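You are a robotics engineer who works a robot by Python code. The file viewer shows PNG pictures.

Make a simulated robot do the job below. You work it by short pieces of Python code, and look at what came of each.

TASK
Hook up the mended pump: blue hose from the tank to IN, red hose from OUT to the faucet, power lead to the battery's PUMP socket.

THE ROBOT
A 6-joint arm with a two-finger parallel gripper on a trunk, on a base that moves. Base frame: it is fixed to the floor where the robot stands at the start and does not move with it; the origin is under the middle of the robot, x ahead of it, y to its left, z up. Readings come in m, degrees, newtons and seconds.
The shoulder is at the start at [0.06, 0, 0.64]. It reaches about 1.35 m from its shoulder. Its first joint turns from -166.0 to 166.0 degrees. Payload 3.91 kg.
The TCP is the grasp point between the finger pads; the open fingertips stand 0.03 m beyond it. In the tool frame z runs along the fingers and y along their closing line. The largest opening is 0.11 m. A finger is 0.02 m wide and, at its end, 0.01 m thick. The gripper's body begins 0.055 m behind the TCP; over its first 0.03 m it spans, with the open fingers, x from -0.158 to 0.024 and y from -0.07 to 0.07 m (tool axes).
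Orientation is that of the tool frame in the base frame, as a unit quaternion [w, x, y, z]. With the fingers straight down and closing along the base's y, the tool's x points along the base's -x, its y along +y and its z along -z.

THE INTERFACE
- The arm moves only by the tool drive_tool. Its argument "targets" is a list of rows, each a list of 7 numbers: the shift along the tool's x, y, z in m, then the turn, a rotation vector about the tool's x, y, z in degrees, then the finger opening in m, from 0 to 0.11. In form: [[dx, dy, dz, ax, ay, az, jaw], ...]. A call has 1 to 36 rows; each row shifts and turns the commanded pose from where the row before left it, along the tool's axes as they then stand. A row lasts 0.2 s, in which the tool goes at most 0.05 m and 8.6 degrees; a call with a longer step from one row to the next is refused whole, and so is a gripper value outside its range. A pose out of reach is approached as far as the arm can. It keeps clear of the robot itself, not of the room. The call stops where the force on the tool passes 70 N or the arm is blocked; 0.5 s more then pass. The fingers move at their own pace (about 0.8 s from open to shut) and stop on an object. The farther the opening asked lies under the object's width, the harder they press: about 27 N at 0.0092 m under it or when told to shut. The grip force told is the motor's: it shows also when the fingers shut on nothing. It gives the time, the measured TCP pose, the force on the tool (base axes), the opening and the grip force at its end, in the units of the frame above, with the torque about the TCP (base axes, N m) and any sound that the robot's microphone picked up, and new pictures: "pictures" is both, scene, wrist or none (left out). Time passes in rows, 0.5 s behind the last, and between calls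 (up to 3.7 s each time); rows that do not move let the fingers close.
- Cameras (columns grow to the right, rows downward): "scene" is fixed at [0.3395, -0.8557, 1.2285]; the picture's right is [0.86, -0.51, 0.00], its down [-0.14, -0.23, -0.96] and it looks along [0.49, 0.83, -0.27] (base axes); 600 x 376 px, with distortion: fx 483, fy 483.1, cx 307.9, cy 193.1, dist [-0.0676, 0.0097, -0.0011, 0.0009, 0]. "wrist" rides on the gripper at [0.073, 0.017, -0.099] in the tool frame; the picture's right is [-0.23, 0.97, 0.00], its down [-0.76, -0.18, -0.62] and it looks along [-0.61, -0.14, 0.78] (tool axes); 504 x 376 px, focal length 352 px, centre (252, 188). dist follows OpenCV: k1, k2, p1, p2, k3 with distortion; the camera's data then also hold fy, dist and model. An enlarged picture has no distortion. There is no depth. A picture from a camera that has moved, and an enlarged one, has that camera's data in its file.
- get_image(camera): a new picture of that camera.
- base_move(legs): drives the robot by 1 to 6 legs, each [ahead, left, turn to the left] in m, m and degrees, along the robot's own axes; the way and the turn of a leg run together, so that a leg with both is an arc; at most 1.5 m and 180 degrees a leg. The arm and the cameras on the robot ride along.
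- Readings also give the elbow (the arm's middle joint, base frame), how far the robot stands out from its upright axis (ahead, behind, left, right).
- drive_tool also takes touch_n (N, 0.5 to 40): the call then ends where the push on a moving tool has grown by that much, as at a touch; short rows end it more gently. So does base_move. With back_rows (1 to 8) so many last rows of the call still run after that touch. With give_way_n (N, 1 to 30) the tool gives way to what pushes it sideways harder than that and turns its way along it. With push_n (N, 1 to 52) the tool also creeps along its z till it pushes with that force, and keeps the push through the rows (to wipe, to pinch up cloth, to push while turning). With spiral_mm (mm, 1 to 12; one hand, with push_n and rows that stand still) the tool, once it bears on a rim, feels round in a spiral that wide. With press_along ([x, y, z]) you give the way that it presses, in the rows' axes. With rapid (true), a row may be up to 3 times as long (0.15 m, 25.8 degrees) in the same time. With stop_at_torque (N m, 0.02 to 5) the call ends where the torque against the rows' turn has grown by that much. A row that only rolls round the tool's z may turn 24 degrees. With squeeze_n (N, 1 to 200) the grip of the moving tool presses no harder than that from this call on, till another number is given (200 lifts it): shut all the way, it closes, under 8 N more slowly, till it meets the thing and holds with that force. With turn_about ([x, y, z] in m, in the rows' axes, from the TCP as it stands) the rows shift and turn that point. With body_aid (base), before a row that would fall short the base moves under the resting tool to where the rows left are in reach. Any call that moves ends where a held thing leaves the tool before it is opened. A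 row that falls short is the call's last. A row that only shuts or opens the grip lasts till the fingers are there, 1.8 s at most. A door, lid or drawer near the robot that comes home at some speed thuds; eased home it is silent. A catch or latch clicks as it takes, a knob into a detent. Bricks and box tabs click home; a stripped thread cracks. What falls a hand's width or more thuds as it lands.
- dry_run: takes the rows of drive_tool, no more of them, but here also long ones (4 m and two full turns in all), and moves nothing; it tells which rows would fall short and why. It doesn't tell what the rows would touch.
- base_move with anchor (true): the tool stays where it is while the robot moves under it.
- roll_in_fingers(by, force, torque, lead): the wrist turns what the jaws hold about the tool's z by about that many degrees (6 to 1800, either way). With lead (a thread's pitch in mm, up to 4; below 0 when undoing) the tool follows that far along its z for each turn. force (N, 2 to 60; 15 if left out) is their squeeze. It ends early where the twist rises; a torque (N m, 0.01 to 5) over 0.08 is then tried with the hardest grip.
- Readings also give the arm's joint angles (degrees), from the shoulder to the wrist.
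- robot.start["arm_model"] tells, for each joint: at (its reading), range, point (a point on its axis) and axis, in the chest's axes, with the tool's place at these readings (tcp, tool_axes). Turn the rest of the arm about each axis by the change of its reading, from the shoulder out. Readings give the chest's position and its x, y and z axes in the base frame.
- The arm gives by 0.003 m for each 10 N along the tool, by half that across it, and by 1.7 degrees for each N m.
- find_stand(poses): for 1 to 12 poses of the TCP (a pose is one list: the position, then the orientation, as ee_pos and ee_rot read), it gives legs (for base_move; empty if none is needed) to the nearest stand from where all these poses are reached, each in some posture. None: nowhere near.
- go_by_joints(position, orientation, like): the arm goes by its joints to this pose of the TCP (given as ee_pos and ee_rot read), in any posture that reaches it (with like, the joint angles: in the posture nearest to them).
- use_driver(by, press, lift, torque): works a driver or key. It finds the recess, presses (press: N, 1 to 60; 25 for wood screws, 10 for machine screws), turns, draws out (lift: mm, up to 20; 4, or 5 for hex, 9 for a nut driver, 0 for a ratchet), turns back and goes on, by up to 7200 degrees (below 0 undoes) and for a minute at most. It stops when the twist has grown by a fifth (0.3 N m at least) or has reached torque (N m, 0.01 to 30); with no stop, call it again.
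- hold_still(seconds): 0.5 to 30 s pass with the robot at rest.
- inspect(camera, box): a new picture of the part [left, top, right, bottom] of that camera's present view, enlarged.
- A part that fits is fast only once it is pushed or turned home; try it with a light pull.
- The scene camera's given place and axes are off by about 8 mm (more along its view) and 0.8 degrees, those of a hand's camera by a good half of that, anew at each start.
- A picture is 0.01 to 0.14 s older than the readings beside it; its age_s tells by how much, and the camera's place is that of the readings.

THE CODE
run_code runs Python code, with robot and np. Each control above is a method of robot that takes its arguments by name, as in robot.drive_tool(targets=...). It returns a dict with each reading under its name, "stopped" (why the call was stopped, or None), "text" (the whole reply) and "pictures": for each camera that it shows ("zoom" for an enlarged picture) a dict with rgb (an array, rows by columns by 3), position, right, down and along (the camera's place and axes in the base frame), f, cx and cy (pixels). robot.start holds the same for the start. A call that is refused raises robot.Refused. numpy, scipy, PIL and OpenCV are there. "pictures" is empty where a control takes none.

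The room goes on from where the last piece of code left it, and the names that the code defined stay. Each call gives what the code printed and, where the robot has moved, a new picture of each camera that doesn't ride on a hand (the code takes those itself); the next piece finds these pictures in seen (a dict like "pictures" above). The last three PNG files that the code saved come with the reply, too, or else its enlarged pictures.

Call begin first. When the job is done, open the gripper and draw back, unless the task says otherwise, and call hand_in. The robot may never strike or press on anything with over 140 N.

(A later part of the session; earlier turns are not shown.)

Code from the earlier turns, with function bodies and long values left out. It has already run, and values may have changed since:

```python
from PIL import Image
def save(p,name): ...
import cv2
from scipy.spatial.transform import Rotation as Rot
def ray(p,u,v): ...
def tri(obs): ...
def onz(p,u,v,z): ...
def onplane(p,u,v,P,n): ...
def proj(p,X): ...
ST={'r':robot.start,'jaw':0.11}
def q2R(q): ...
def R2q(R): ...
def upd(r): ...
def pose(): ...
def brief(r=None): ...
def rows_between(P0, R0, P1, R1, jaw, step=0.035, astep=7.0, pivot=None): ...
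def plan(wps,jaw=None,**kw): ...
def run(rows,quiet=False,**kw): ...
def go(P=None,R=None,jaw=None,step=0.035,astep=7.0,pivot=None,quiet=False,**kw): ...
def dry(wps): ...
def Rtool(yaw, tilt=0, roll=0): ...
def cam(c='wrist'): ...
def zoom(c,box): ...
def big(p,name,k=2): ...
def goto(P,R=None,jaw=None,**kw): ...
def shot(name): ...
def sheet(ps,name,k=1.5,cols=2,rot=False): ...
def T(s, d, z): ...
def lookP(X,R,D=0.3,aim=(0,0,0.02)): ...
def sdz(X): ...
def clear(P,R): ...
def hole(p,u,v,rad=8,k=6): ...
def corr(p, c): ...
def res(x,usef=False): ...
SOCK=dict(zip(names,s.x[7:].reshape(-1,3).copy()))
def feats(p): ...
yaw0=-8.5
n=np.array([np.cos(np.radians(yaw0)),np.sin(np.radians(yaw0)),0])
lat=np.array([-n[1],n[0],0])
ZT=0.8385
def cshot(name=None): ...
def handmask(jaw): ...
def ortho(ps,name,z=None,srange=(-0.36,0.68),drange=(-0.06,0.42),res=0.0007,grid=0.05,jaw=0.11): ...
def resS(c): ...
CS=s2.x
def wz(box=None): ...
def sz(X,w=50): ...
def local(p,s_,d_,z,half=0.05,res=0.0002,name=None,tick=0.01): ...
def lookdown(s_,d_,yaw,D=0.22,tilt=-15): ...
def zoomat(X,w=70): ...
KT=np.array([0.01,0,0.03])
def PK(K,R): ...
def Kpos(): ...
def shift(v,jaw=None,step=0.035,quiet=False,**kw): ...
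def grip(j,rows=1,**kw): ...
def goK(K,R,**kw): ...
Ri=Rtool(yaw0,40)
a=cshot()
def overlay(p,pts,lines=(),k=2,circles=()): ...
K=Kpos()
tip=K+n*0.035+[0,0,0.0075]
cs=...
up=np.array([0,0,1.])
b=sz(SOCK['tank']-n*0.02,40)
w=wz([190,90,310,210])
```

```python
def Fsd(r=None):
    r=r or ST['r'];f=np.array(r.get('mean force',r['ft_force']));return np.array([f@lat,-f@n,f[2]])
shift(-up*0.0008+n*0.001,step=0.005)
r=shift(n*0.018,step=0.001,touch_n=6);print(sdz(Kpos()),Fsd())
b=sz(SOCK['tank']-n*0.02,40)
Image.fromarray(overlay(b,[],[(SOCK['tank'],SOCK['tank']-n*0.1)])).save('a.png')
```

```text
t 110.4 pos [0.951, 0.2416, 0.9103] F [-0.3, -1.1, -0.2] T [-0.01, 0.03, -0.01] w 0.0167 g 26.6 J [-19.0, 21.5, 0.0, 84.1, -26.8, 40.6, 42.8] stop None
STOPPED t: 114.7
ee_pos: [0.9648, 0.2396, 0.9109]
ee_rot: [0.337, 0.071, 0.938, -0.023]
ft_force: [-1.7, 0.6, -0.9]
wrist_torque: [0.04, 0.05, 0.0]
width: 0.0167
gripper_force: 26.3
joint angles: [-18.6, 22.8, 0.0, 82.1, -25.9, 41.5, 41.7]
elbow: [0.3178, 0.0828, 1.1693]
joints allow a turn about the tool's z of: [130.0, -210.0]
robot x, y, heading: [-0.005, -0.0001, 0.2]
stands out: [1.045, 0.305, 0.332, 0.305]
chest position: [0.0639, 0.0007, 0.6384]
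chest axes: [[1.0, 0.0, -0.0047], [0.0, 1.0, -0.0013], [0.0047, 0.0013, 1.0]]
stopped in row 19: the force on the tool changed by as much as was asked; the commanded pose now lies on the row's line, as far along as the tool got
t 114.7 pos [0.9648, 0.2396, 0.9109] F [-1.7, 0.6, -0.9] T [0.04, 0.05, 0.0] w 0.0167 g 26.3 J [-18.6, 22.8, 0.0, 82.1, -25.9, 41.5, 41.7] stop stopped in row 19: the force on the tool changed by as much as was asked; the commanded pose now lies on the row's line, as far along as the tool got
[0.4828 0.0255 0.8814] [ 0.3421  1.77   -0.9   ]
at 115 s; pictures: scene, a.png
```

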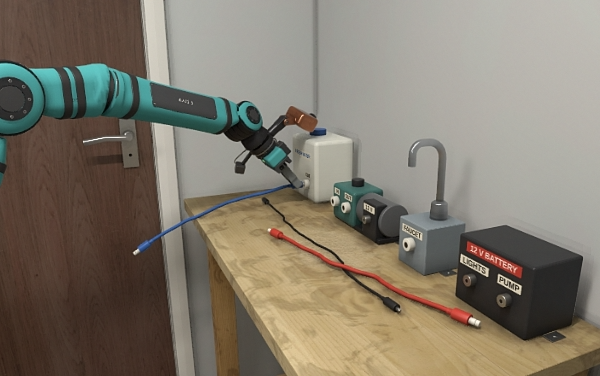

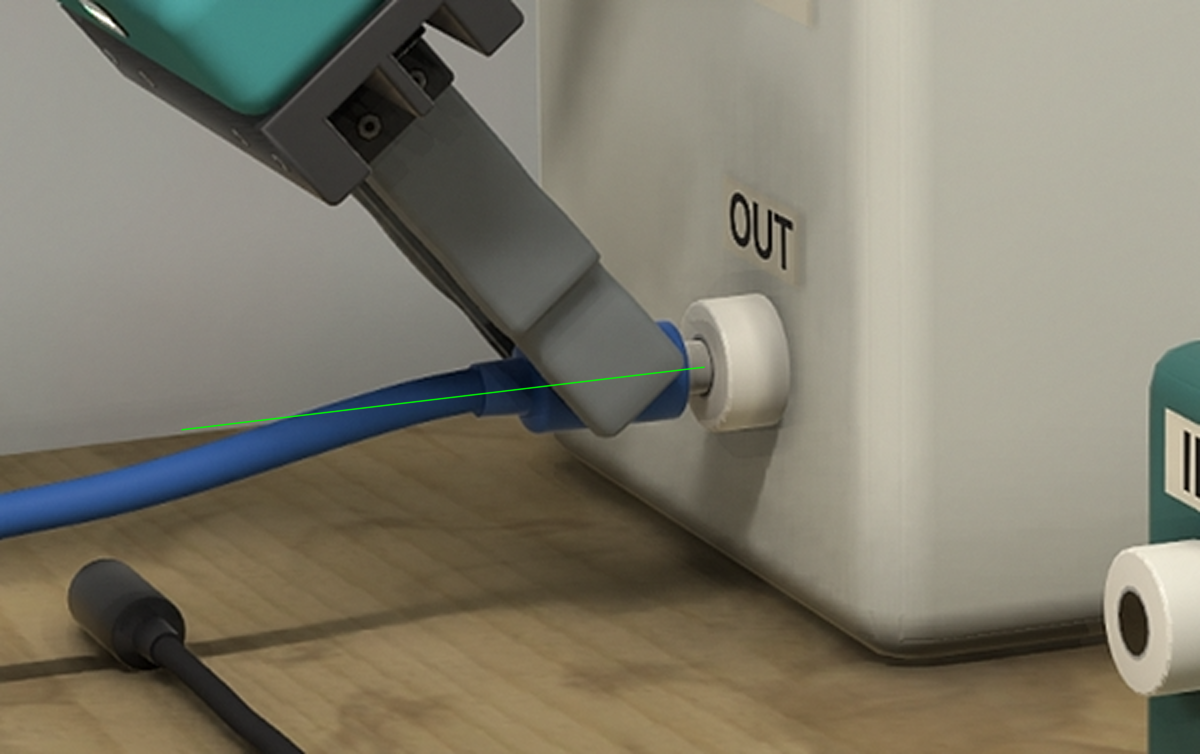

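```python
def push(N,rows=8,**kw):
    P,R=pose();r=upd(robot.drive_tool(targets=[[0,0,0,0,0,0,ST['jaw']]]*rows,push_n=N,press_along=[float(x) for x in R.T@n],**kw))
    print([l for l in r['text'].split('\n') if not l.startswith(('ee_','joint','elbow','robot x','stands','chest'))]);print('K',sdz(Kpos()),'F',Fsd());return r
r=push(18)
b=sz(SOCK['tank']-n*0.02,40)
Image.fromarray(overlay(b,[],[(SOCK['tank'],SOCK['tank']-n*0.1)])).save('a.png')
```

```text
['t: 116.7', 'ft_force: [-10.5, 2.6, -2.2]', 'mean force: [-10.13, 1.95, -1.95]', 'wrist_torque: [0.04, 0.28, 0.04]', 'width: 0.0167', 'gripper_force: 27.0', 'heard: snap']
K [0.4838 0.0198 0.8807] F [ 0.4313 10.307  -1.95  ]
at 117 s; pictures: scene, a.png
```

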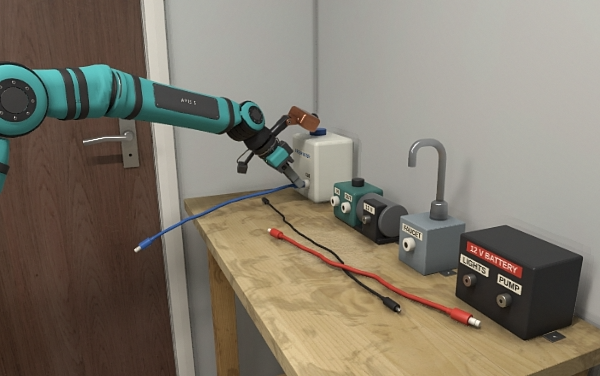

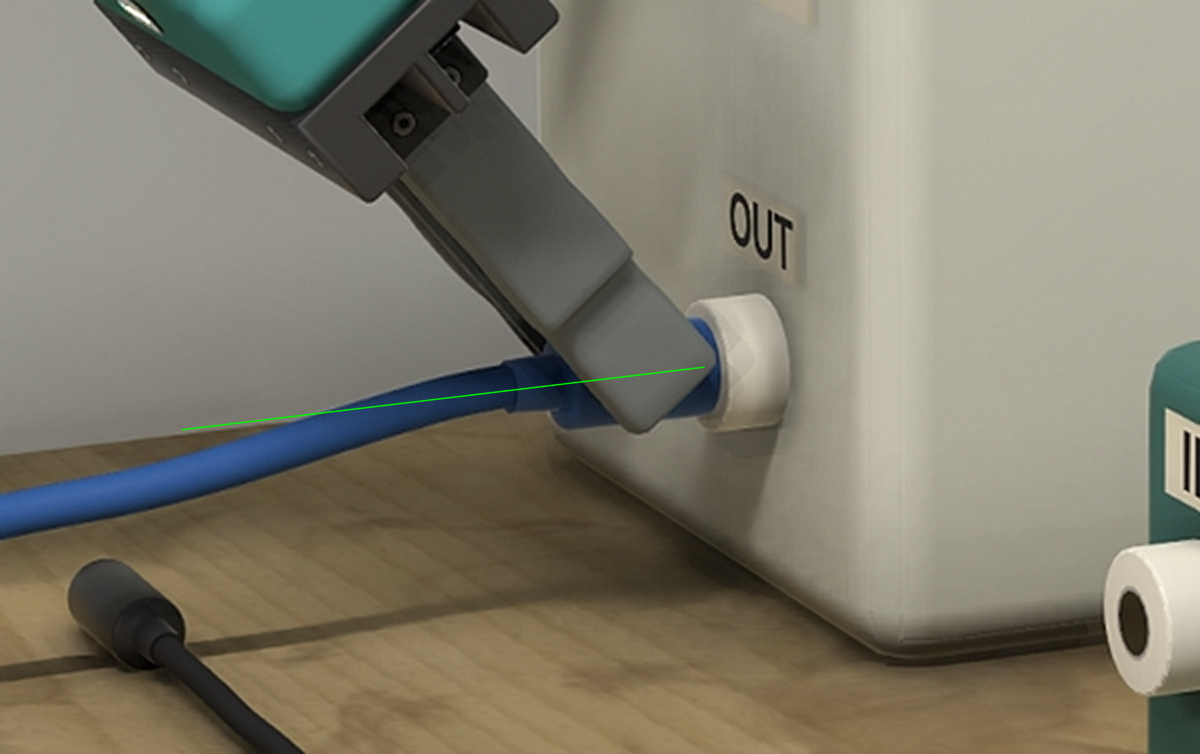

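```python
def nudge(v,rows=3):
    P,R=pose();d=R.T@np.array(v)
    r=upd(robot.drive_tool(targets=[[*map(float,d),0,0,0,ST['jaw']]]+[[0,0,0,0,0,0,ST['jaw']]]*rows));print('K',sdz(Kpos()),'F',Fsd(),[l for l in r['text'].split('\n') if 'heard' in l],r['stopped']);return r
def pulltest(N=4,mx=8):
    for i in range(mx):
        nudge(-n*0.0008)
        if Fsd()[1]<-N: return True
    return False
print(pulltest())
b=sz(SOCK['tank']-n*0.02,40);big(b,'a.png',1.2)
```

```text
K [0.4838 0.0198 0.8806] F [-1.1642  7.925  -1.7   ] [] None
K [0.4838 0.0197 0.8805] F [-0.8398  6.0928 -1.2   ] [] None
K [0.4839 0.0197 0.8805] F [ 0.0658  3.8217 -1.09  ] [] None
K [0.4838 0.0197 0.8804] F [ 1.6059 -2.0855 -0.54  ] [] None
K [0.484  0.0198 0.8821] F [ 1.7399 -5.7561  0.25  ] [] None
True
at 121 s; pictures: scene, a.png
```

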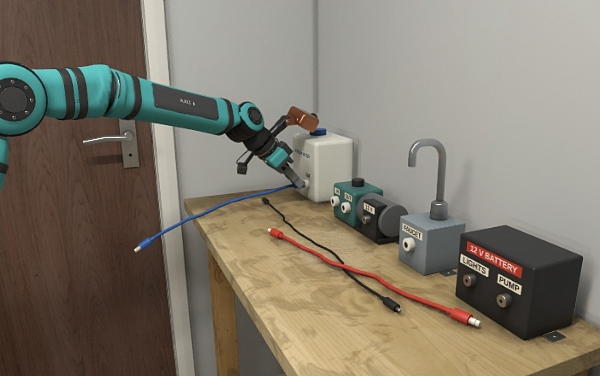

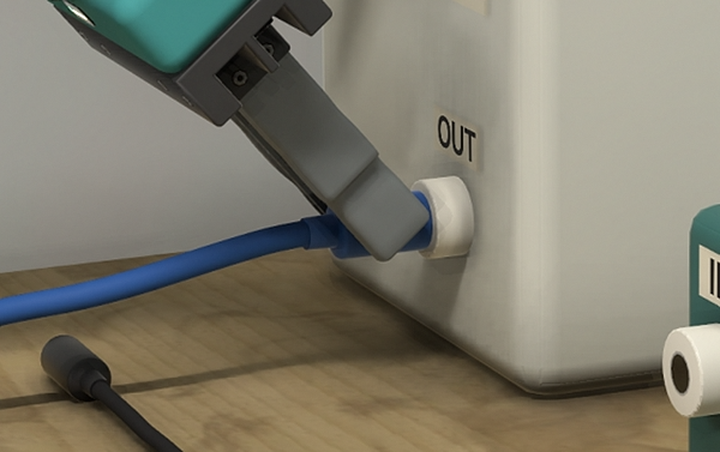

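```python
nudge(n*0.0012)
grip(0.035)
shift(-n*0.03+up*0.035,step=0.01)
shift(-n*0.1+up*0.08,step=0.02,jaw=0.11)
b=sz(SOCK['tank']-n*0.02,40);big(b,'a.png',1.2)
zb=corr(zoom('scene',[100,190,220,270]),CS);big(zb,'b.png',1.5)
```

```text
K [0.484  0.0198 0.8821] F [ 1.3832 -3.3018 -0.61  ] [] None
t 122.8 pos [0.9706, 0.2397, 0.9099] F [-0.1, 0.0, 0.7] T [0.01, 0.0, 0.0] w 0.0345 g 0.1 J [-18.3, 23.1, 0.0, 81.6, -25.6, 41.1, 41.3] stop None
t 124.2 pos [0.9397, 0.2435, 0.9464] F [-0.2, -0.5, -0.6] T [-0.04, 0.01, -0.02] w 0.0345 g 0.1 J [-19.3, 19.9, 0.0, 82.6, -25.3, 43.5, 41.2] stop None
t 126.3 pos [0.8422, 0.2582, 1.0261] F [-0.3, -0.1, -0.3] T [-0.01, 0.02, -0.02] w 0.11 g 0.1 J [-23.1, 10.8, 0.0, 86.8, -25.9, 49.6, 42.9] stop None
at 126 s; pictures: scene, a.png, b.png
```

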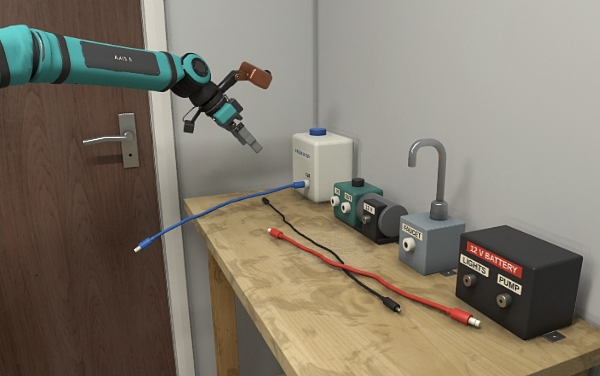

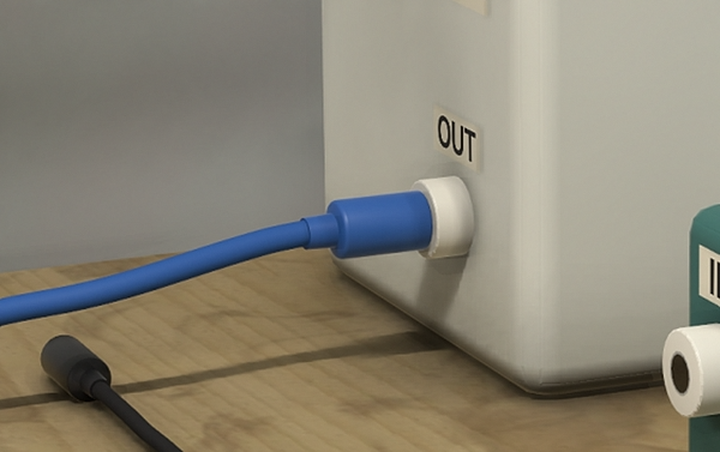

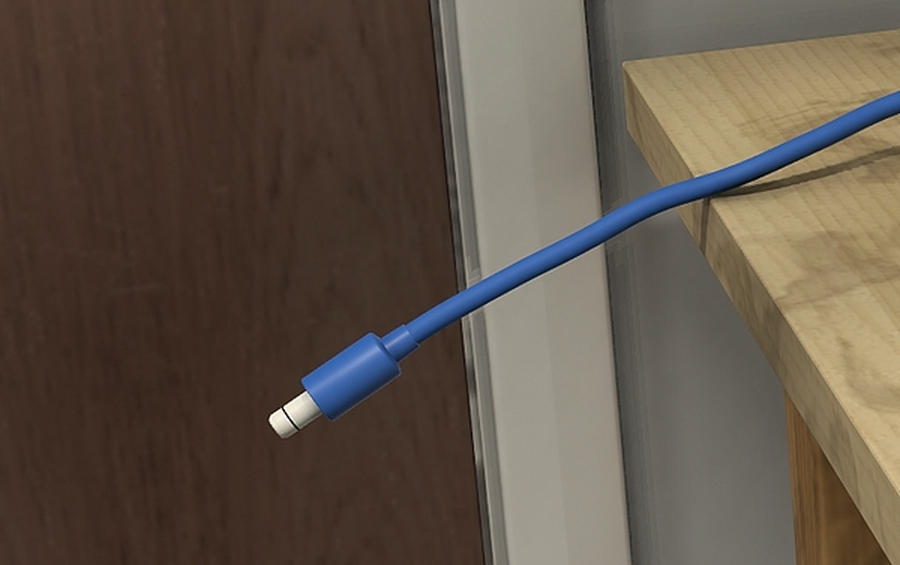

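```python
for s_ in(0.33,0.37,0.41):
    print(sdz(onplane(zb,277/1.5,427/1.5,T(s_,0,0),lat)),sdz(onplane(zb,408/1.5,337/1.5,T(s_,0,0),lat)))
print(sdz(onz(zb,700/1.5,188/1.5,ZT+0.004)))
X=T(0.37,0.44,0.80);R=Rtool(yaw0+15,0);P=lookP(X,R,0.25,aim=(0.01,0,0.02));print(sdz(P))
go(T(0.40,0.45,1.03),R);go(P,R)
a=cshot();big(a,'a.png',1.5)
```

```text
[0.33   0.4567 0.8284] [0.33   0.4163 0.851 ]
[0.37   0.4555 0.8129] [0.37   0.4135 0.8364]
[0.41   0.4542 0.7974] [0.41   0.4106 0.8219]
[0.4621 0.3035 0.8425]
[0.3727 0.4853 0.9202]
t 128.6 pos [0.5445, 0.2182, 1.0295] F [0.0, -0.4, -0.5] T [0.03, 0.0, 0.0] w 0.11 g 0.1 J [-24.4, -6.4, 0.0, 101.1, -0.2, 85.2, 17.7] stop None
t 130.1 pos [0.5045, 0.1987, 0.9168] F [1.0, 0.2, -0.6] T [0.02, -0.01, 0.02] w 0.11 g 0.0 J [-24.1, -9.6, 0.0, 115.8, 0.2, 73.6, 17.9] stop None
at 130 s; pictures: scene, a.png
```

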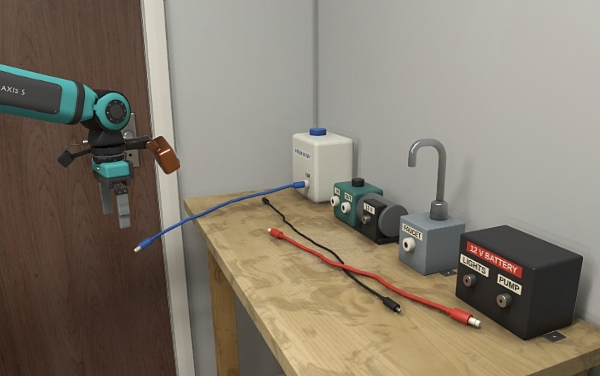

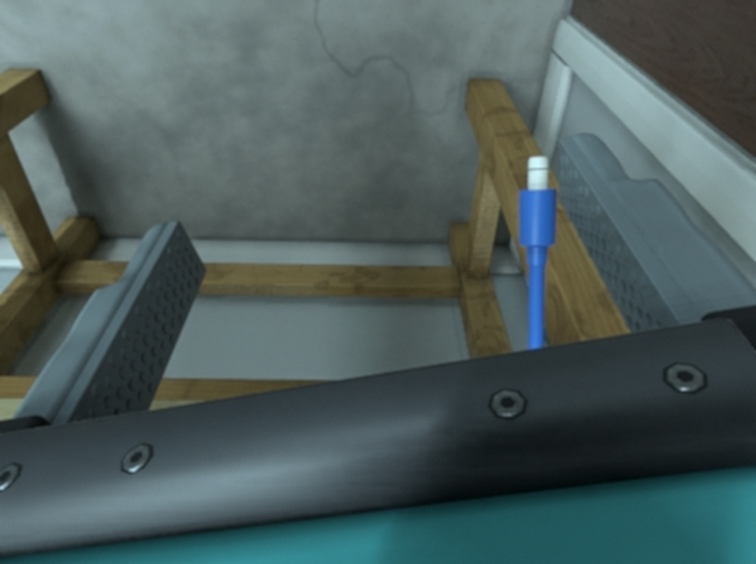

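```python
w=wz([300,90,420,190]);big(w,'a.png',2)
zb=corr(zoom('scene',[115,225,175,262]),CS);big(zb,'b.png',2)
```

```text
at 130 s; pictures: a.png, b.png
```

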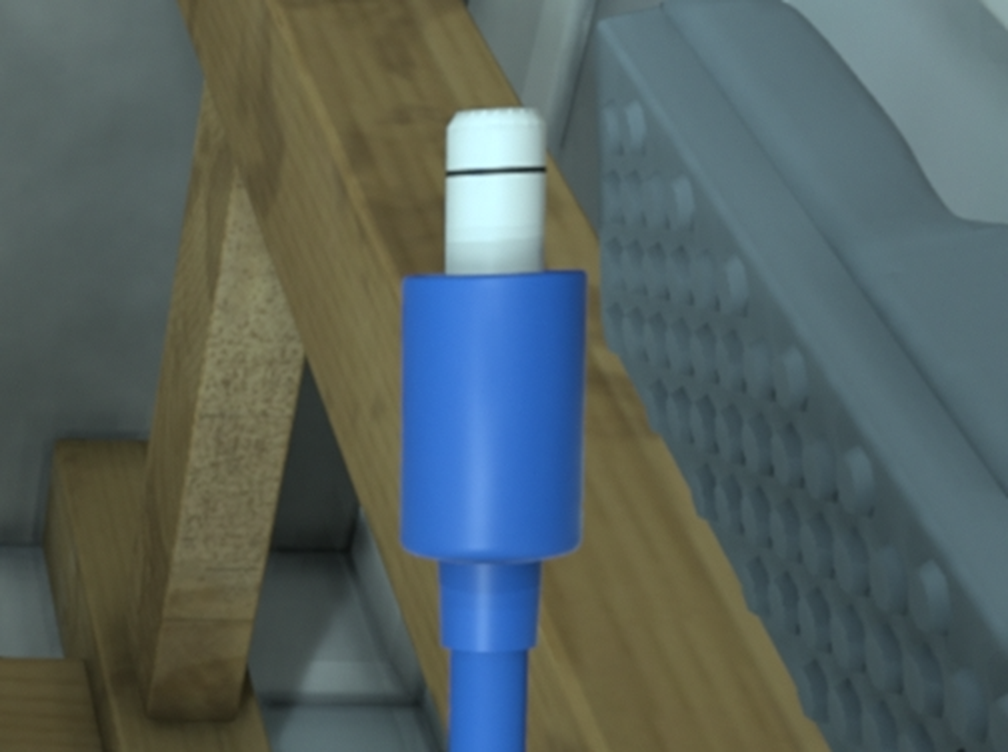

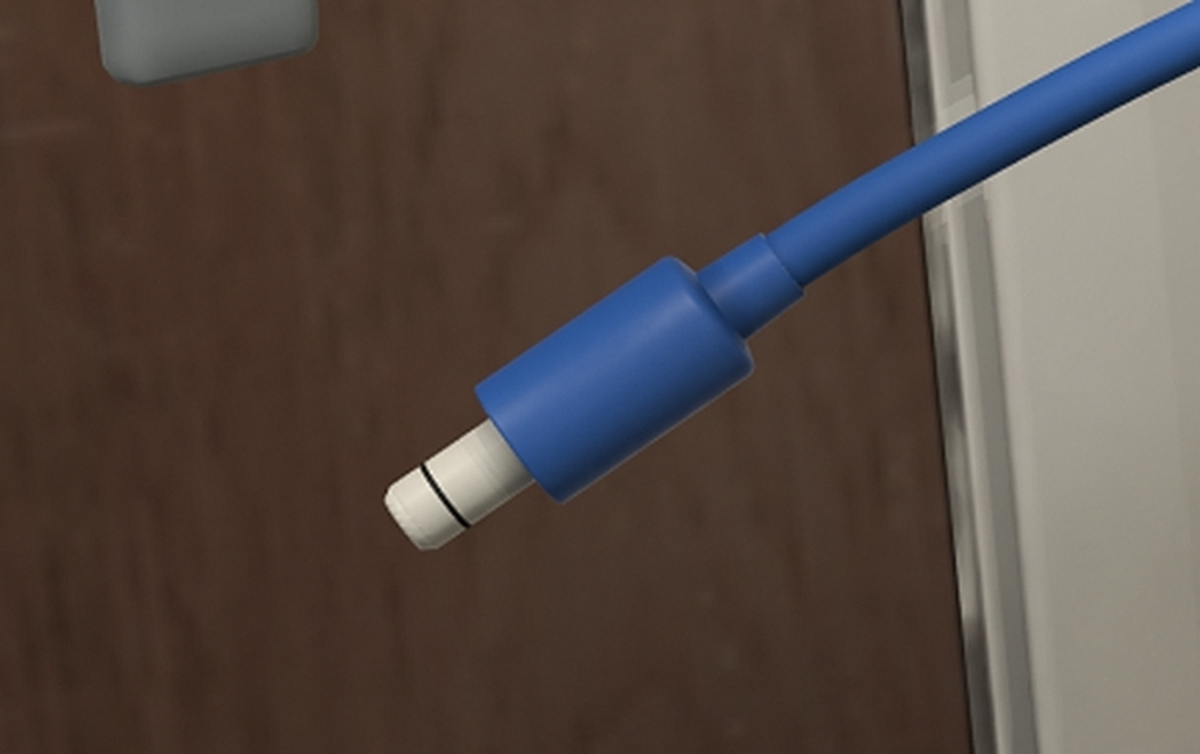

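```python
A1,e1=tri([(w,496/2,172/2),(zb,444/2,494/2)]);A2,e2=tri([(w,494/2,274/2),(zb,518/2,445/2)]);A3,e3=tri([(w,489/2,647/2),(zb,783/2,264/2)])
print(sdz(A1),e1,sdz(A2),e2,sdz(A3),e3)
ax=(A1-A3)/np.linalg.norm(A1-A3);print(ax,np.linalg.norm(A2-A3),np.degrees(np.arctan2(ax[1],ax[0])),np.degrees(np.arcsin(ax[2])))
def RA(ax,th=0):
    # config A: plug points along tool +x (camera side); th>0 leans the hand back from the plug's tip
    x=ax/np.linalg.norm(ax);y=np.cross([0,0,-1.],x);y/=np.linalg.norm(y);z=np.cross(x,y)
    return np.array([x,y,z]).T@Rot.from_euler('y',-th,degrees=True).as_matrix()
def hv(deg,pitch=0):
    a=np.radians(deg);p=np.radians(pitch);return np.array([np.cos(a)*np.cos(p),np.sin(a)*np.cos(p),np.sin(p)])
GT=np.array([0,0,0.019])
Gg=A2-ax*0.0155;Rg=RA(ax);print(Rg,clear(Gg-Rg@GT,Rg))
def Upath(s0,s1,G0,h0,p0,Lf=0.40,dend=0.065,N=12,sign=-1):
    # free end bends from heading phi0 (0 = straight toward the robot) to 180; sign -1: toward the right (-s)
    def cc(phi):
        f=np.radians(max(phi,1e-3));Rr=Lf/f
        return np.array([s0+sign*(Rr*(1-np.cos(f))+0.024*np.sin(f)),0.04+Rr*np.sin(f)+0.024*np.cos(f)])
    g0=sdz(G0);o0=g0[:2]-cc(h0);o1=np.array([s1,dend])-cc(180);out=[]
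    for t in np.linspace(0,1,N+1)[1:]:
        phi=h0+(180-h0)*t;q=cc(phi)+o0*(1-t)+o1*t**1.5
        k=min(1,t*3);z=g0[2]*(1-k)+k*(0.8863+0.03*np.sin(np.pi*t))
        out.append((T(q[0],q[1],z),hv(yaw0+180-sign*phi,p0*(1-k))))
    return out
h0=(np.degrees(np.arctan2(ax[1],ax[0]))-(yaw0+180)+180)%360-180;print('h0',h0)
UP=Upath(0.4836,0.306,Gg,h0,np.degrees(np.arcsin(ax[2])))
for G,a_ in UP: print(sdz(G),np.degrees(np.arctan2(a_[1],a_[0])).round(),np.linalg.norm(G-T(0.4836,0.04,0.886)).round(3))
wps=[(Gg-Rg@GT-Rg[:,2]*0.05,Rg),(Gg-Rg@GT,Rg)]+[(G-RA(a_)@GT,RA(a_)) for G,a_ in UP]+[(T(0.306,0.014,0.8863)-RA(n)@GT,RA(n))]
dry(wps);
```

```text
[0.46   0.4481 0.7807] [0.0, 0.0] [0.4606 0.4391 0.7853] [0.0002, 0.0002] [0.4629 0.4056 0.803 ] [0.0, 0.0]
[-0.8834  0.0712 -0.4631] 0.03788050268275975 175.39055611936845 -27.59017135470675
[[-0.8834  0.0804  0.4616]
 [ 0.0712  0.9968 -0.0372]
 [-0.4631  0.     -0.8863]] {'cam_out': (np.float64(0.468), np.float64(0.577), np.float64(0.865)), 'cam_low': (np.float64(0.47), np.float64(0.556), np.float64(0.853)), 'orL1': (np.float64(0.526), np.float64(0.359), np.float64(0.924)), 'orL2': (np.float64(0.406), np.float64(0.351), np.float64(0.924)), 'orF1': (np.float64(0.528), np.float64(0.335), np.float64(0.953)), 'orF2': (np.float64(0.408), np.float64(0.327), np.float64(0.953)), 'f1': (np.float64(0.527), np.float64(0.425), np.float64(0.783)), 'f2': (np.float64(0.397), np.float64(0.416), np.float64(0.783))}
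h0 3.890556119368455
[0.4073 0.4219 0.8179] -170.0 0.395
[0.3572 0.4094 0.8469] -155.0 0.392
[0.3125 0.3885 0.8788] -141.0 0.388
[0.2749 0.36   0.9123] -126.0 0.383
[0.2457 0.3254 0.9153] -111.0 0.373
[0.2257 0.2865 0.9163] -97.0 0.358
[0.2156 0.245  0.9153] -82.0 0.339
[0.2157 0.2029 0.9123] -67.0 0.315
[0.2255 0.1621 0.9075] -53.0 0.286
[0.2446 0.1245 0.9013] -38.0 0.254
[0.2718 0.0917 0.8941] -23.0 0.218
[0.306  0.065  0.8863] -8.0 0.179
every row is in reach
at 130 s; pictures: scene
```

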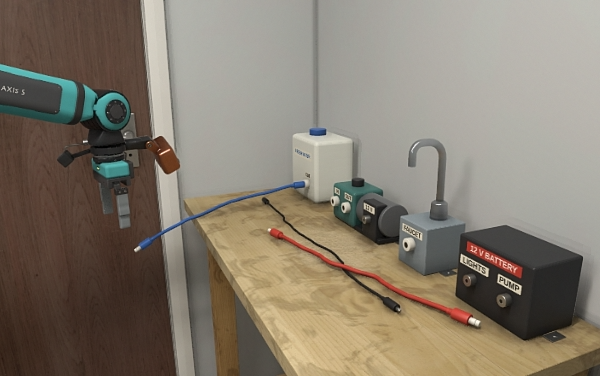

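```python
def goG(G,R,gt=None,**kw):
    gt=GT if gt is None else gt
    return go(np.array(G)-R@gt,R,pivot=gt,**kw)
def Gpos():
    P,R=pose();return P+R@GT
goG(Gg-Rg[:,2]*0.06,Rg,jaw=0.05,step=0.02)
goG(Gg,Rg,step=0.01);print(sdz(Gpos()),sdz(Gg))
a=cshot();b=sz(Gg,40);sheet([a,b],'a.png',1.4)
```

```text
t 131.9 pos [0.5407, 0.2792, 0.8657] F [-0.8, -0.3, -0.8] T [-0.02, 0.03, -0.02] w 0.0501 g 0.1 J [-36.6, -8.2, 0.0, 122.6, -24.6, 46.9, 55.2] stop None
t 133.7 pos [0.569, 0.2765, 0.8107] F [0.6, -0.1, 0.1] T [0.02, 0.0, -0.02] w 0.0501 g 0.1 J [-34.5, -3.8, 0.0, 124.6, -26.8, 40.3, 56.8] stop None
[0.4613 0.425  0.7938] [0.4615 0.4253 0.7925]
at 134 s; pictures: scene, a.png
```

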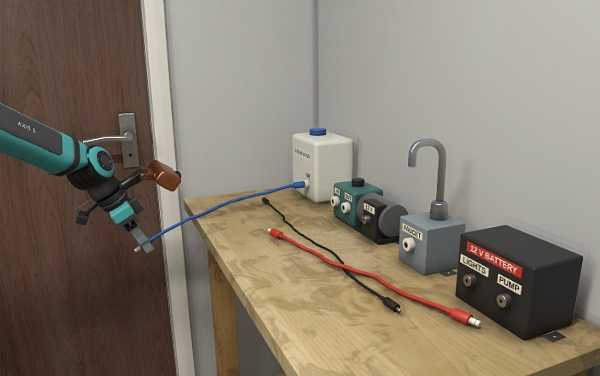

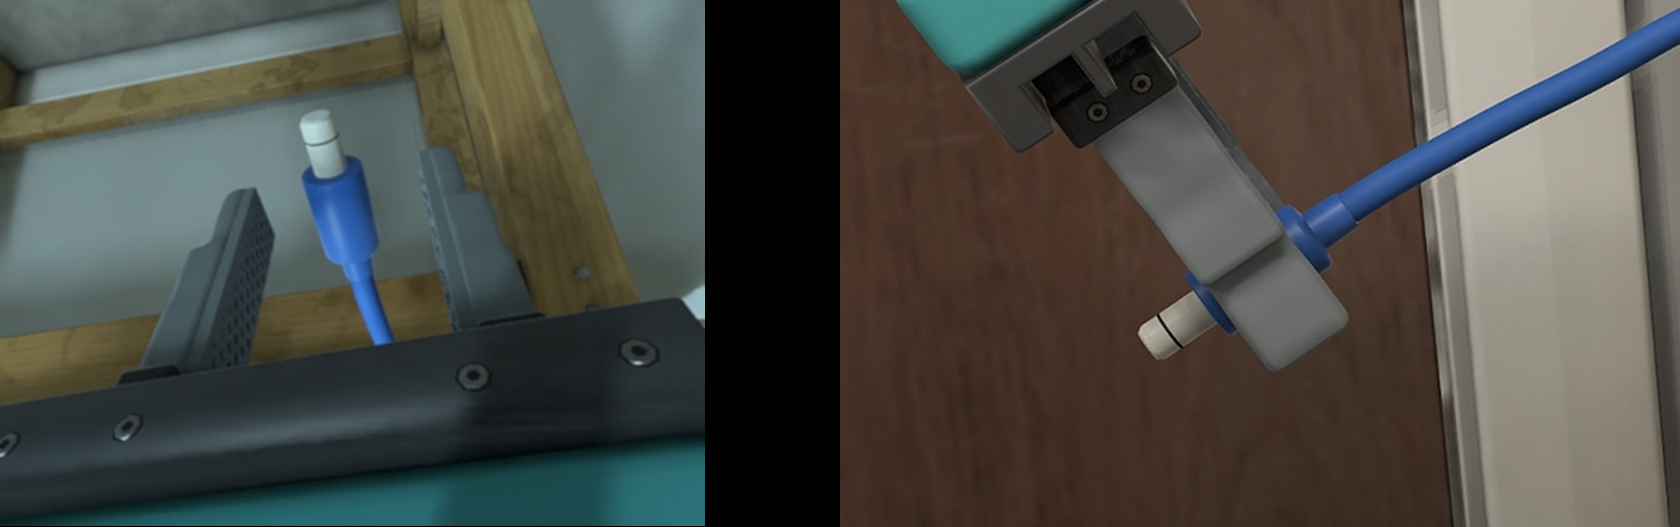

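```python
grip(0.026);grip(0.0,3)
a=cshot();b=sz(Gg,40)
def follow(path,th=0,fmax=8,Rf=None):
    for G,a_ in path:
        R=RA(a_,th) if Rf is None else Rf(a_)
        r=goG(G,R,step=0.015,astep=4,quiet=True)
        print(sdz(Gpos()),'F',Fsd(),'T',r['wrist_torque'],'w',r['width'],'J7',r['joint angles'][6])
        if r['stopped'] or np.linalg.norm(r['ft_force'])>fmax: print('halt');return False
    return True
follow(UP[:6])
c=cshot();sheet([a,b,c],'a.png',1.2)
```

```text
t 134.3 pos [0.5687, 0.2777, 0.8106] F [-0.1, -0.1, -0.5] T [0.01, 0.01, 0.0] w 0.0256 g 0.0 J [-34.5, -3.8, 0.0, 124.6, -26.7, 40.4, 56.7] stop None
t 135.3 pos [0.5683, 0.2781, 0.8103] F [0.5, -1.0, 0.3] T [-0.03, -0.04, -0.03] w 0.0166 g 26.8 J [-34.6, -3.8, 0.0, 124.6, -26.7, 40.5, 56.8] stop None
[0.4059 0.423  0.8163] F [-0.6173  1.4244 -0.6   ] T [-0.01, 0.01, 0.0] w 0.0166 J7 20.1
[0.3555 0.4092 0.8487] F [-0.3161  0.7617 -0.1   ] T [-0.01, 0.04, 0.03] w 0.0166 J7 -8.7
[0.3121 0.3882 0.8773] F [-0.3456  0.9595 -0.7   ] T [0.02, 0.02, -0.03] w 0.0166 J7 -29.1
[0.2754 0.3587 0.9137] F [-0.1387 -0.4252  0.3   ] T [-0.01, 0.0, -0.03] w 0.0166 J7 -45.6
[0.2457 0.3258 0.9145] F [-1.2664 -0.9981 -0.7   ] T [-0.03, 0.04, -0.01] w 0.0166 J7 -64.0
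[0.2264 0.2856 0.9152] F [-0.3854  0.5491 -0.8   ] T [0.01, 0.01, 0.0] w 0.0166 J7 -81.3
at 145 s; pictures: scene, a.png
```

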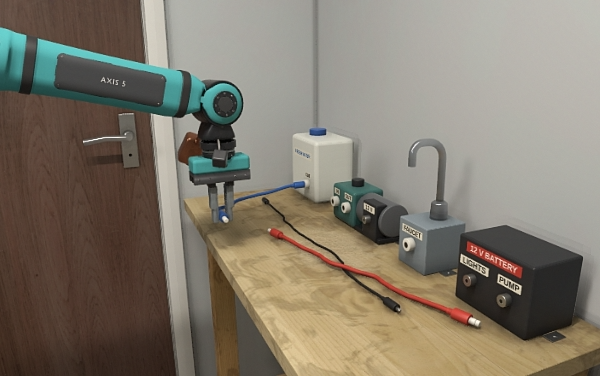

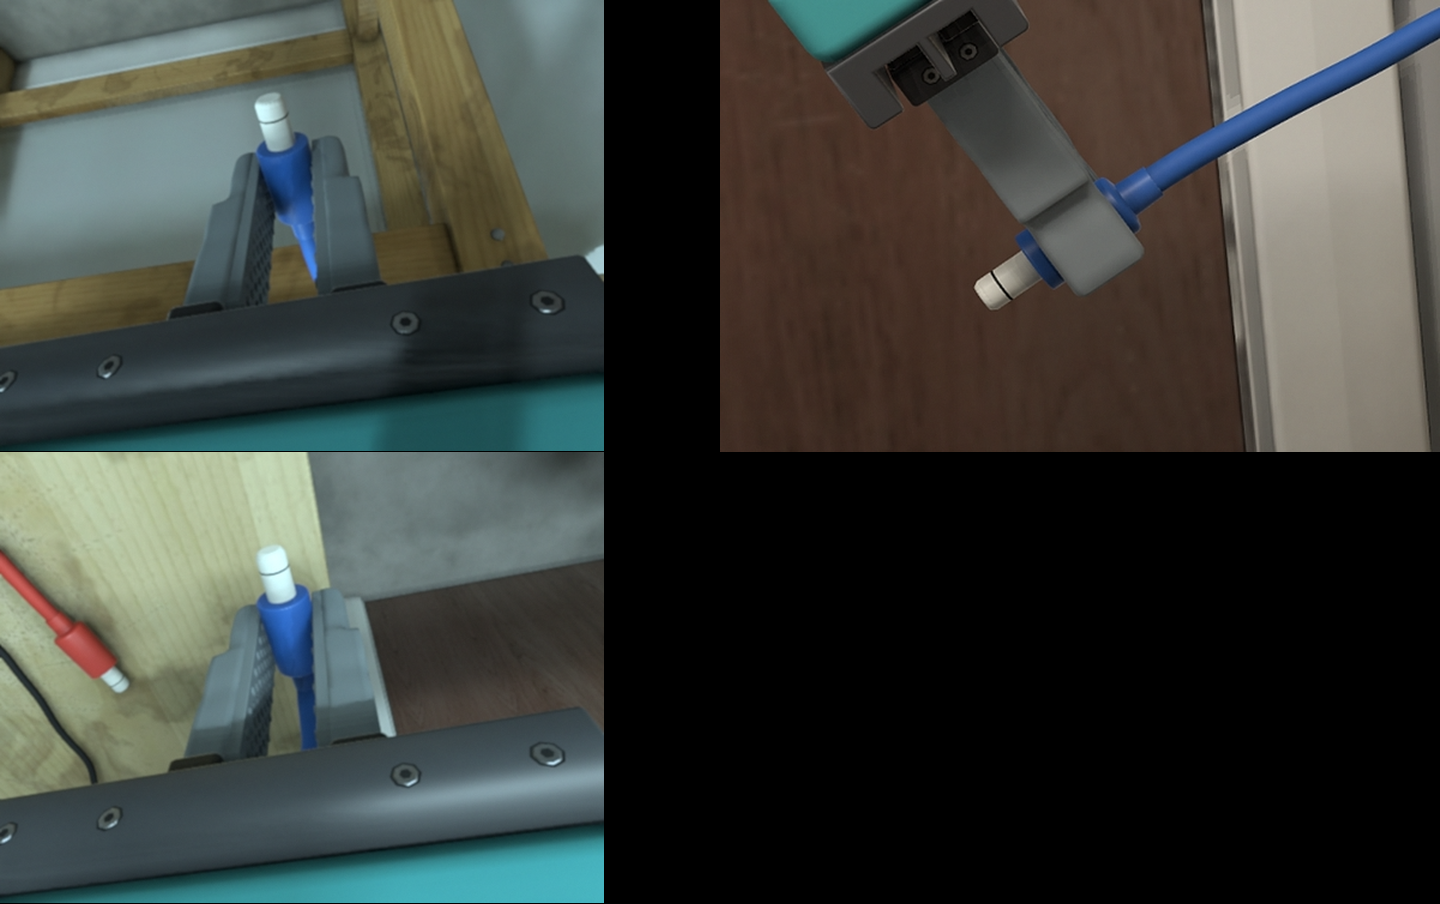

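```python
follow(UP[6:])
goG(T(0.306,0.05,0.8863),RA(n),step=0.01);print(sdz(Gpos()))
b=sz(SOCK['IN']-n*0.025,40);w=wz([130,0,310,170])
Image.fromarray(overlay(b,[],[(SOCK['IN'],SOCK['IN']-n*0.1)])).save('a.png');Image.fromarray(overlay(w,[SOCK['IN']],[(SOCK['IN'],SOCK['IN']-n*0.1)])).save('b.png')
```

```text
[0.2159 0.247  0.9152] F [-0.9197  0.0648 -1.4   ] T [0.02, 0.03, -0.02] w 0.0166 J7 -97.5
[0.2146 0.2042 0.9157] F [-0.4104  0.0398 -0.5   ] T [-0.03, 0.0, -0.01] w 0.0166 J7 -112.9
[0.2264 0.1591 0.9069] F [-0.8208  0.0796  0.    ] T [-0.04, 0.01, -0.04] w 0.0166 J7 -127.0
[0.2446 0.1263 0.8981] F [-1.454  -0.4195 -0.2   ] T [0.0, -0.04, 0.0] w 0.0166 J7 -141.3
[0.2732 0.0909 0.8969] F [-0.2671 -0.2421 -0.5   ] T [-0.05, 0.01, -0.02] w 0.0166 J7 -153.9
[0.3069 0.0657 0.8853] F [-0.8799  0.4752 -0.2   ] T [-0.02, -0.02, 0.0] w 0.0166 J7 -166.7
t 154.4 pos [0.926, 0.0657, 0.9053] F [1.2, -1.3, 0.2] T [-0.04, -0.05, 0.0] w 0.0166 g 27.1 J [-4.5, 27.4, 0.0, 70.4, -0.5, 81.8, -166.7] stop None
[0.3048 0.0494 0.8863]
at 154 s; pictures: scene, a.png, b.png
```

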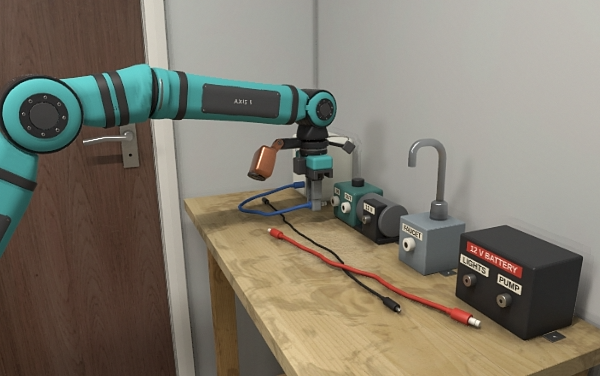

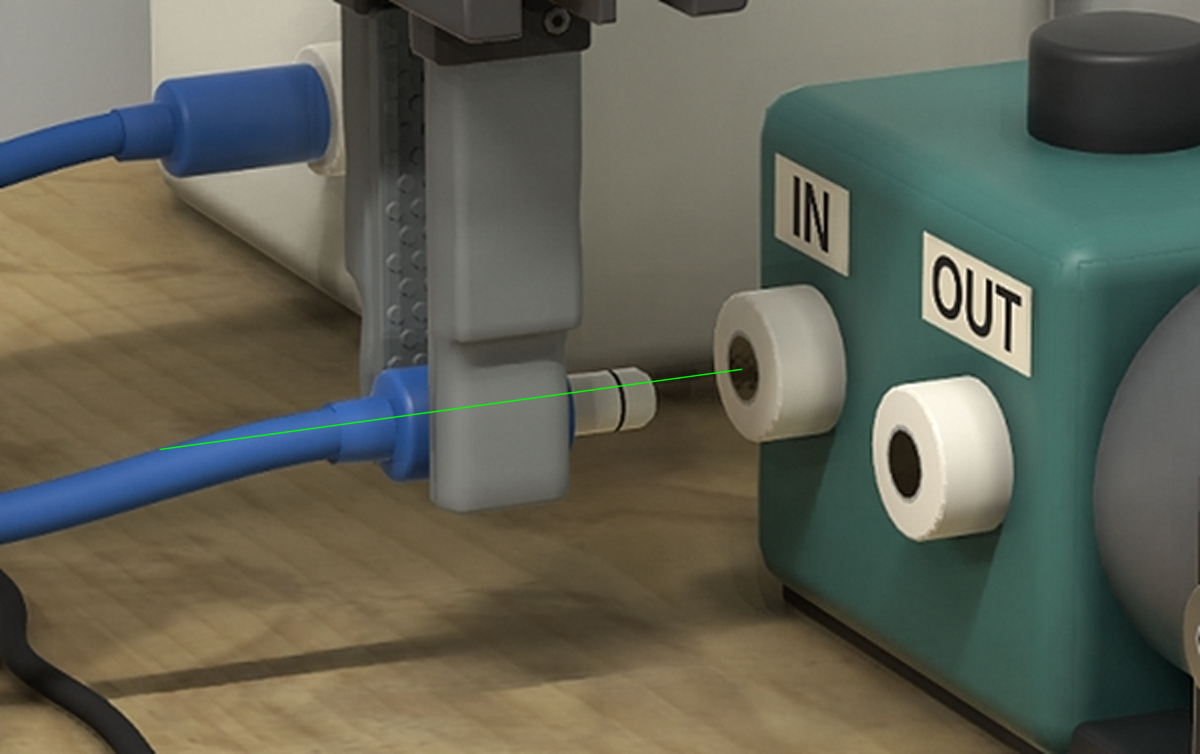

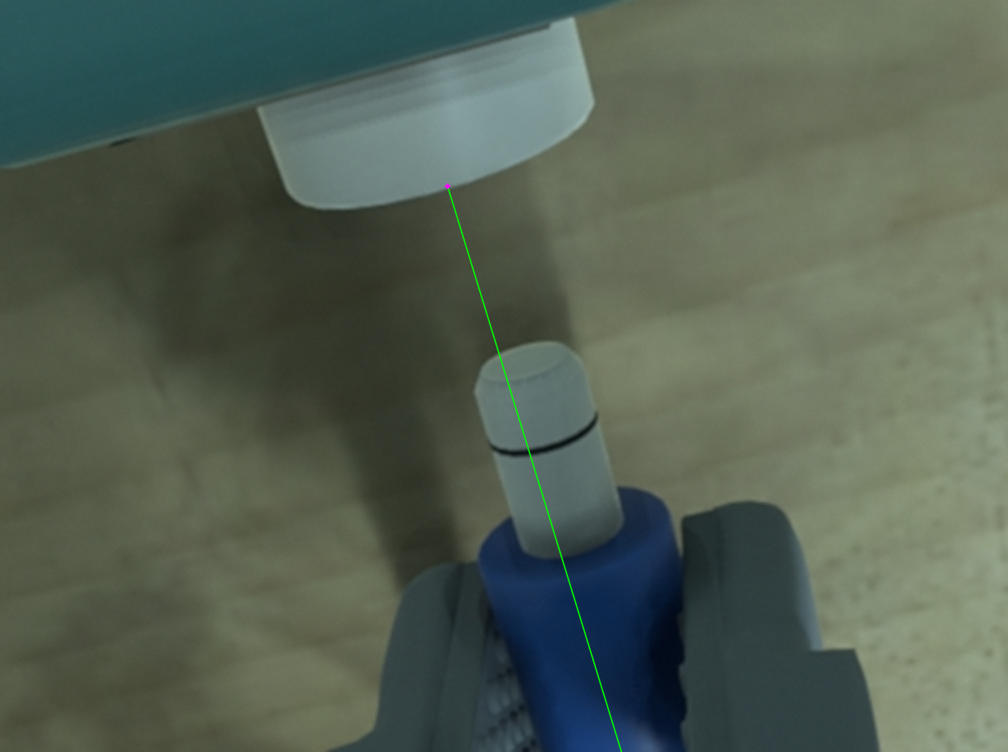

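```python
t_,e=tri([(w,543/2,430/2),(b,614/2,401/2)]);h_,e2=tri([(w,441/2,145/2),(b,742/2,367/2)]);print(sdz(t_),e,sdz(h_),e2)
d=sdz(h_)-sdz(t_);print(d)
shift(lat*d[0]+up*d[2]+n*0.012,step=0.005);print(sdz(Gpos()))
b=sz(SOCK['IN']-n*0.025,40);w=wz([130,0,310,170])
sheet([overlay(b,[],[(SOCK['IN'],SOCK['IN']-n*0.1)])],'a.png',1);Image.fromarray(overlay(w,[SOCK['IN']],[(SOCK['IN'],SOCK['IN']-n*0.1)])).save('b.png')
```

```text
[0.3051 0.0231 0.8838] [0.0007, 0.0007] [ 0.3063 -0.0009  0.8859] [0.0014, 0.0014]
[ 0.0012 -0.0239  0.0021]
t 155.7 pos [0.9377, 0.0662, 0.9075] F [-0.2, -0.1, -0.3] T [-0.03, 0.01, 0.0] w 0.0166 g 26.8 J [-4.4, 28.7, 0.0, 68.2, -0.5, 82.8, -166.9] stop None
[0.3071 0.0379 0.8885]
at 156 s; pictures: scene, a.png, b.png
```

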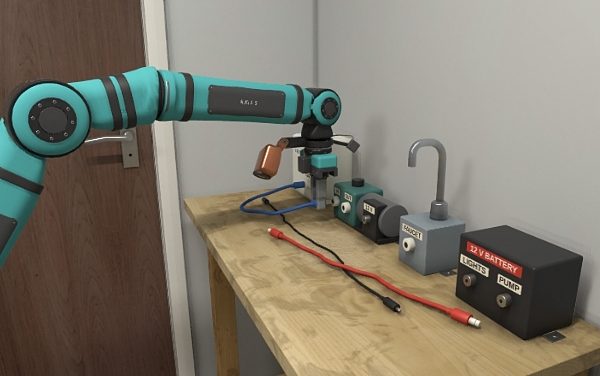

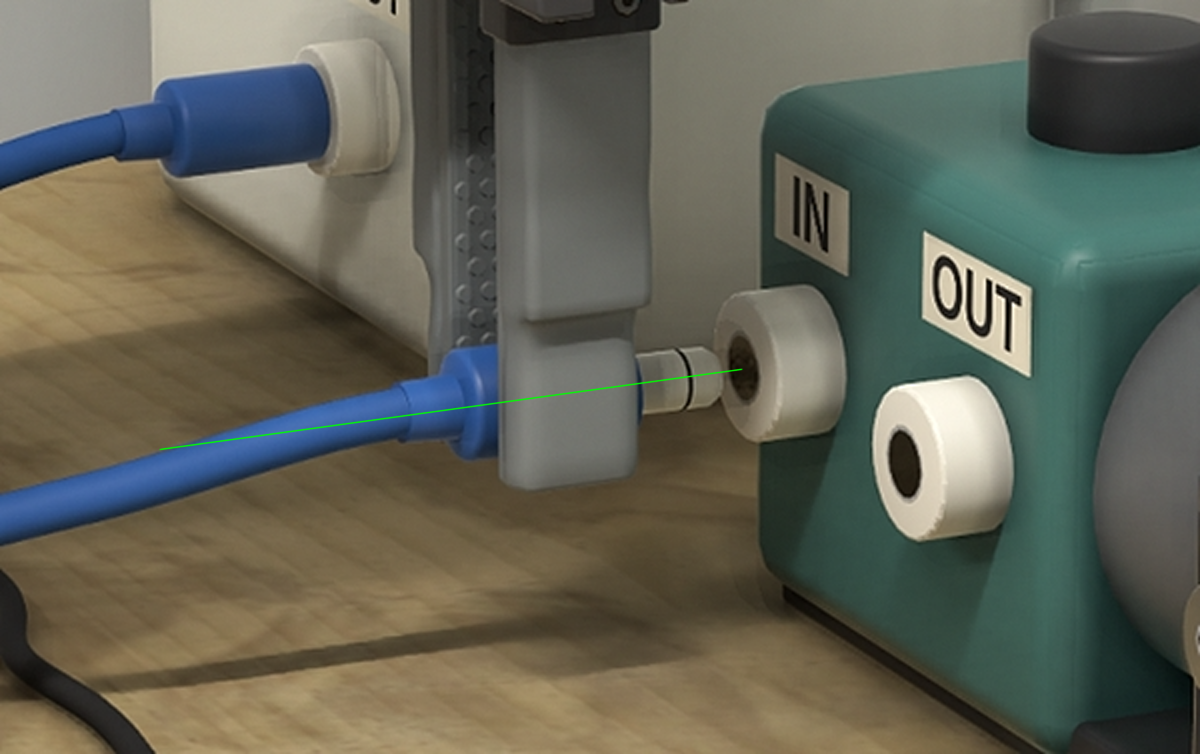

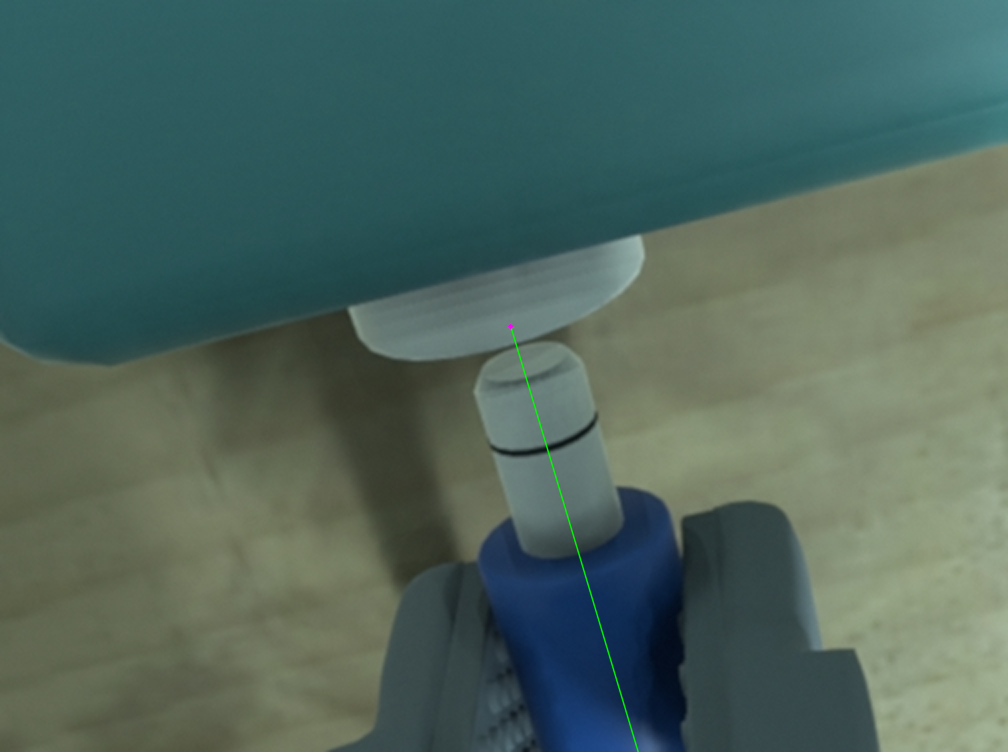

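```python
def Kpos():
    P,R=pose();return P+R@REF
REF=GT
r=shift(n*0.021+up*0.0003,step=0.001,touch_n=6,quiet=True);print(sdz(Gpos()),Fsd())
b0=sz(SOCK['IN']-n*0.025,40)
if sdz(Gpos())[1]<0.027:
    push(18)
b=sz(SOCK['IN']-n*0.025,40);sheet([b0,b],'a.png',1.3)
```

```text
STOPPED t: 159.9
ee_pos: [0.9538, 0.0635, 0.9081]
ee_rot: [0.005, 0.997, -0.076, 0.003]
ft_force: [1.8, -0.7, 1.3]
wrist_torque: [-0.01, -0.11, -0.04]
width: 0.0165
gripper_force: 26.7
joint angles: [-4.2, 30.4, 0.0, 65.4, -0.6, 83.6, -167.1]
elbow: [0.396, 0.0244, 1.1293]
joints allow a turn about the tool's z of: [340.0, 0.0]
robot x, y, heading: [-0.0049, -0.0001, 0.2]
stands out: [1.05, 0.304, 0.305, 0.305]
chest position: [0.063, 0.0, 0.6398]
chest axes: [[1.0, 0.0, -0.0054], [0.0, 1.0, -0.0003], [0.0054, 0.0003, 1.0]]
stopped in row 19: the force on the tool changed by as much as was asked; the commanded pose now lies on the row's line, as far along as the tool got
[0.3067 0.0215 0.8891] [-0.4263 -1.8837  1.3   ]
['t: 161.9', 'ft_force: [-10.4, -0.9, 2.2]', 'mean force: [-9.33, -1.42, 0.79]', 'wrist_torque: [-0.03, 0.18, -0.04]', 'width: 0.0165', 'gripper_force: 26.5', 'heard: snap']
K [0.307  0.0159 0.8892] F [-2.7835  9.0176  0.79  ]
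at 162 s; pictures: scene, a.png
```

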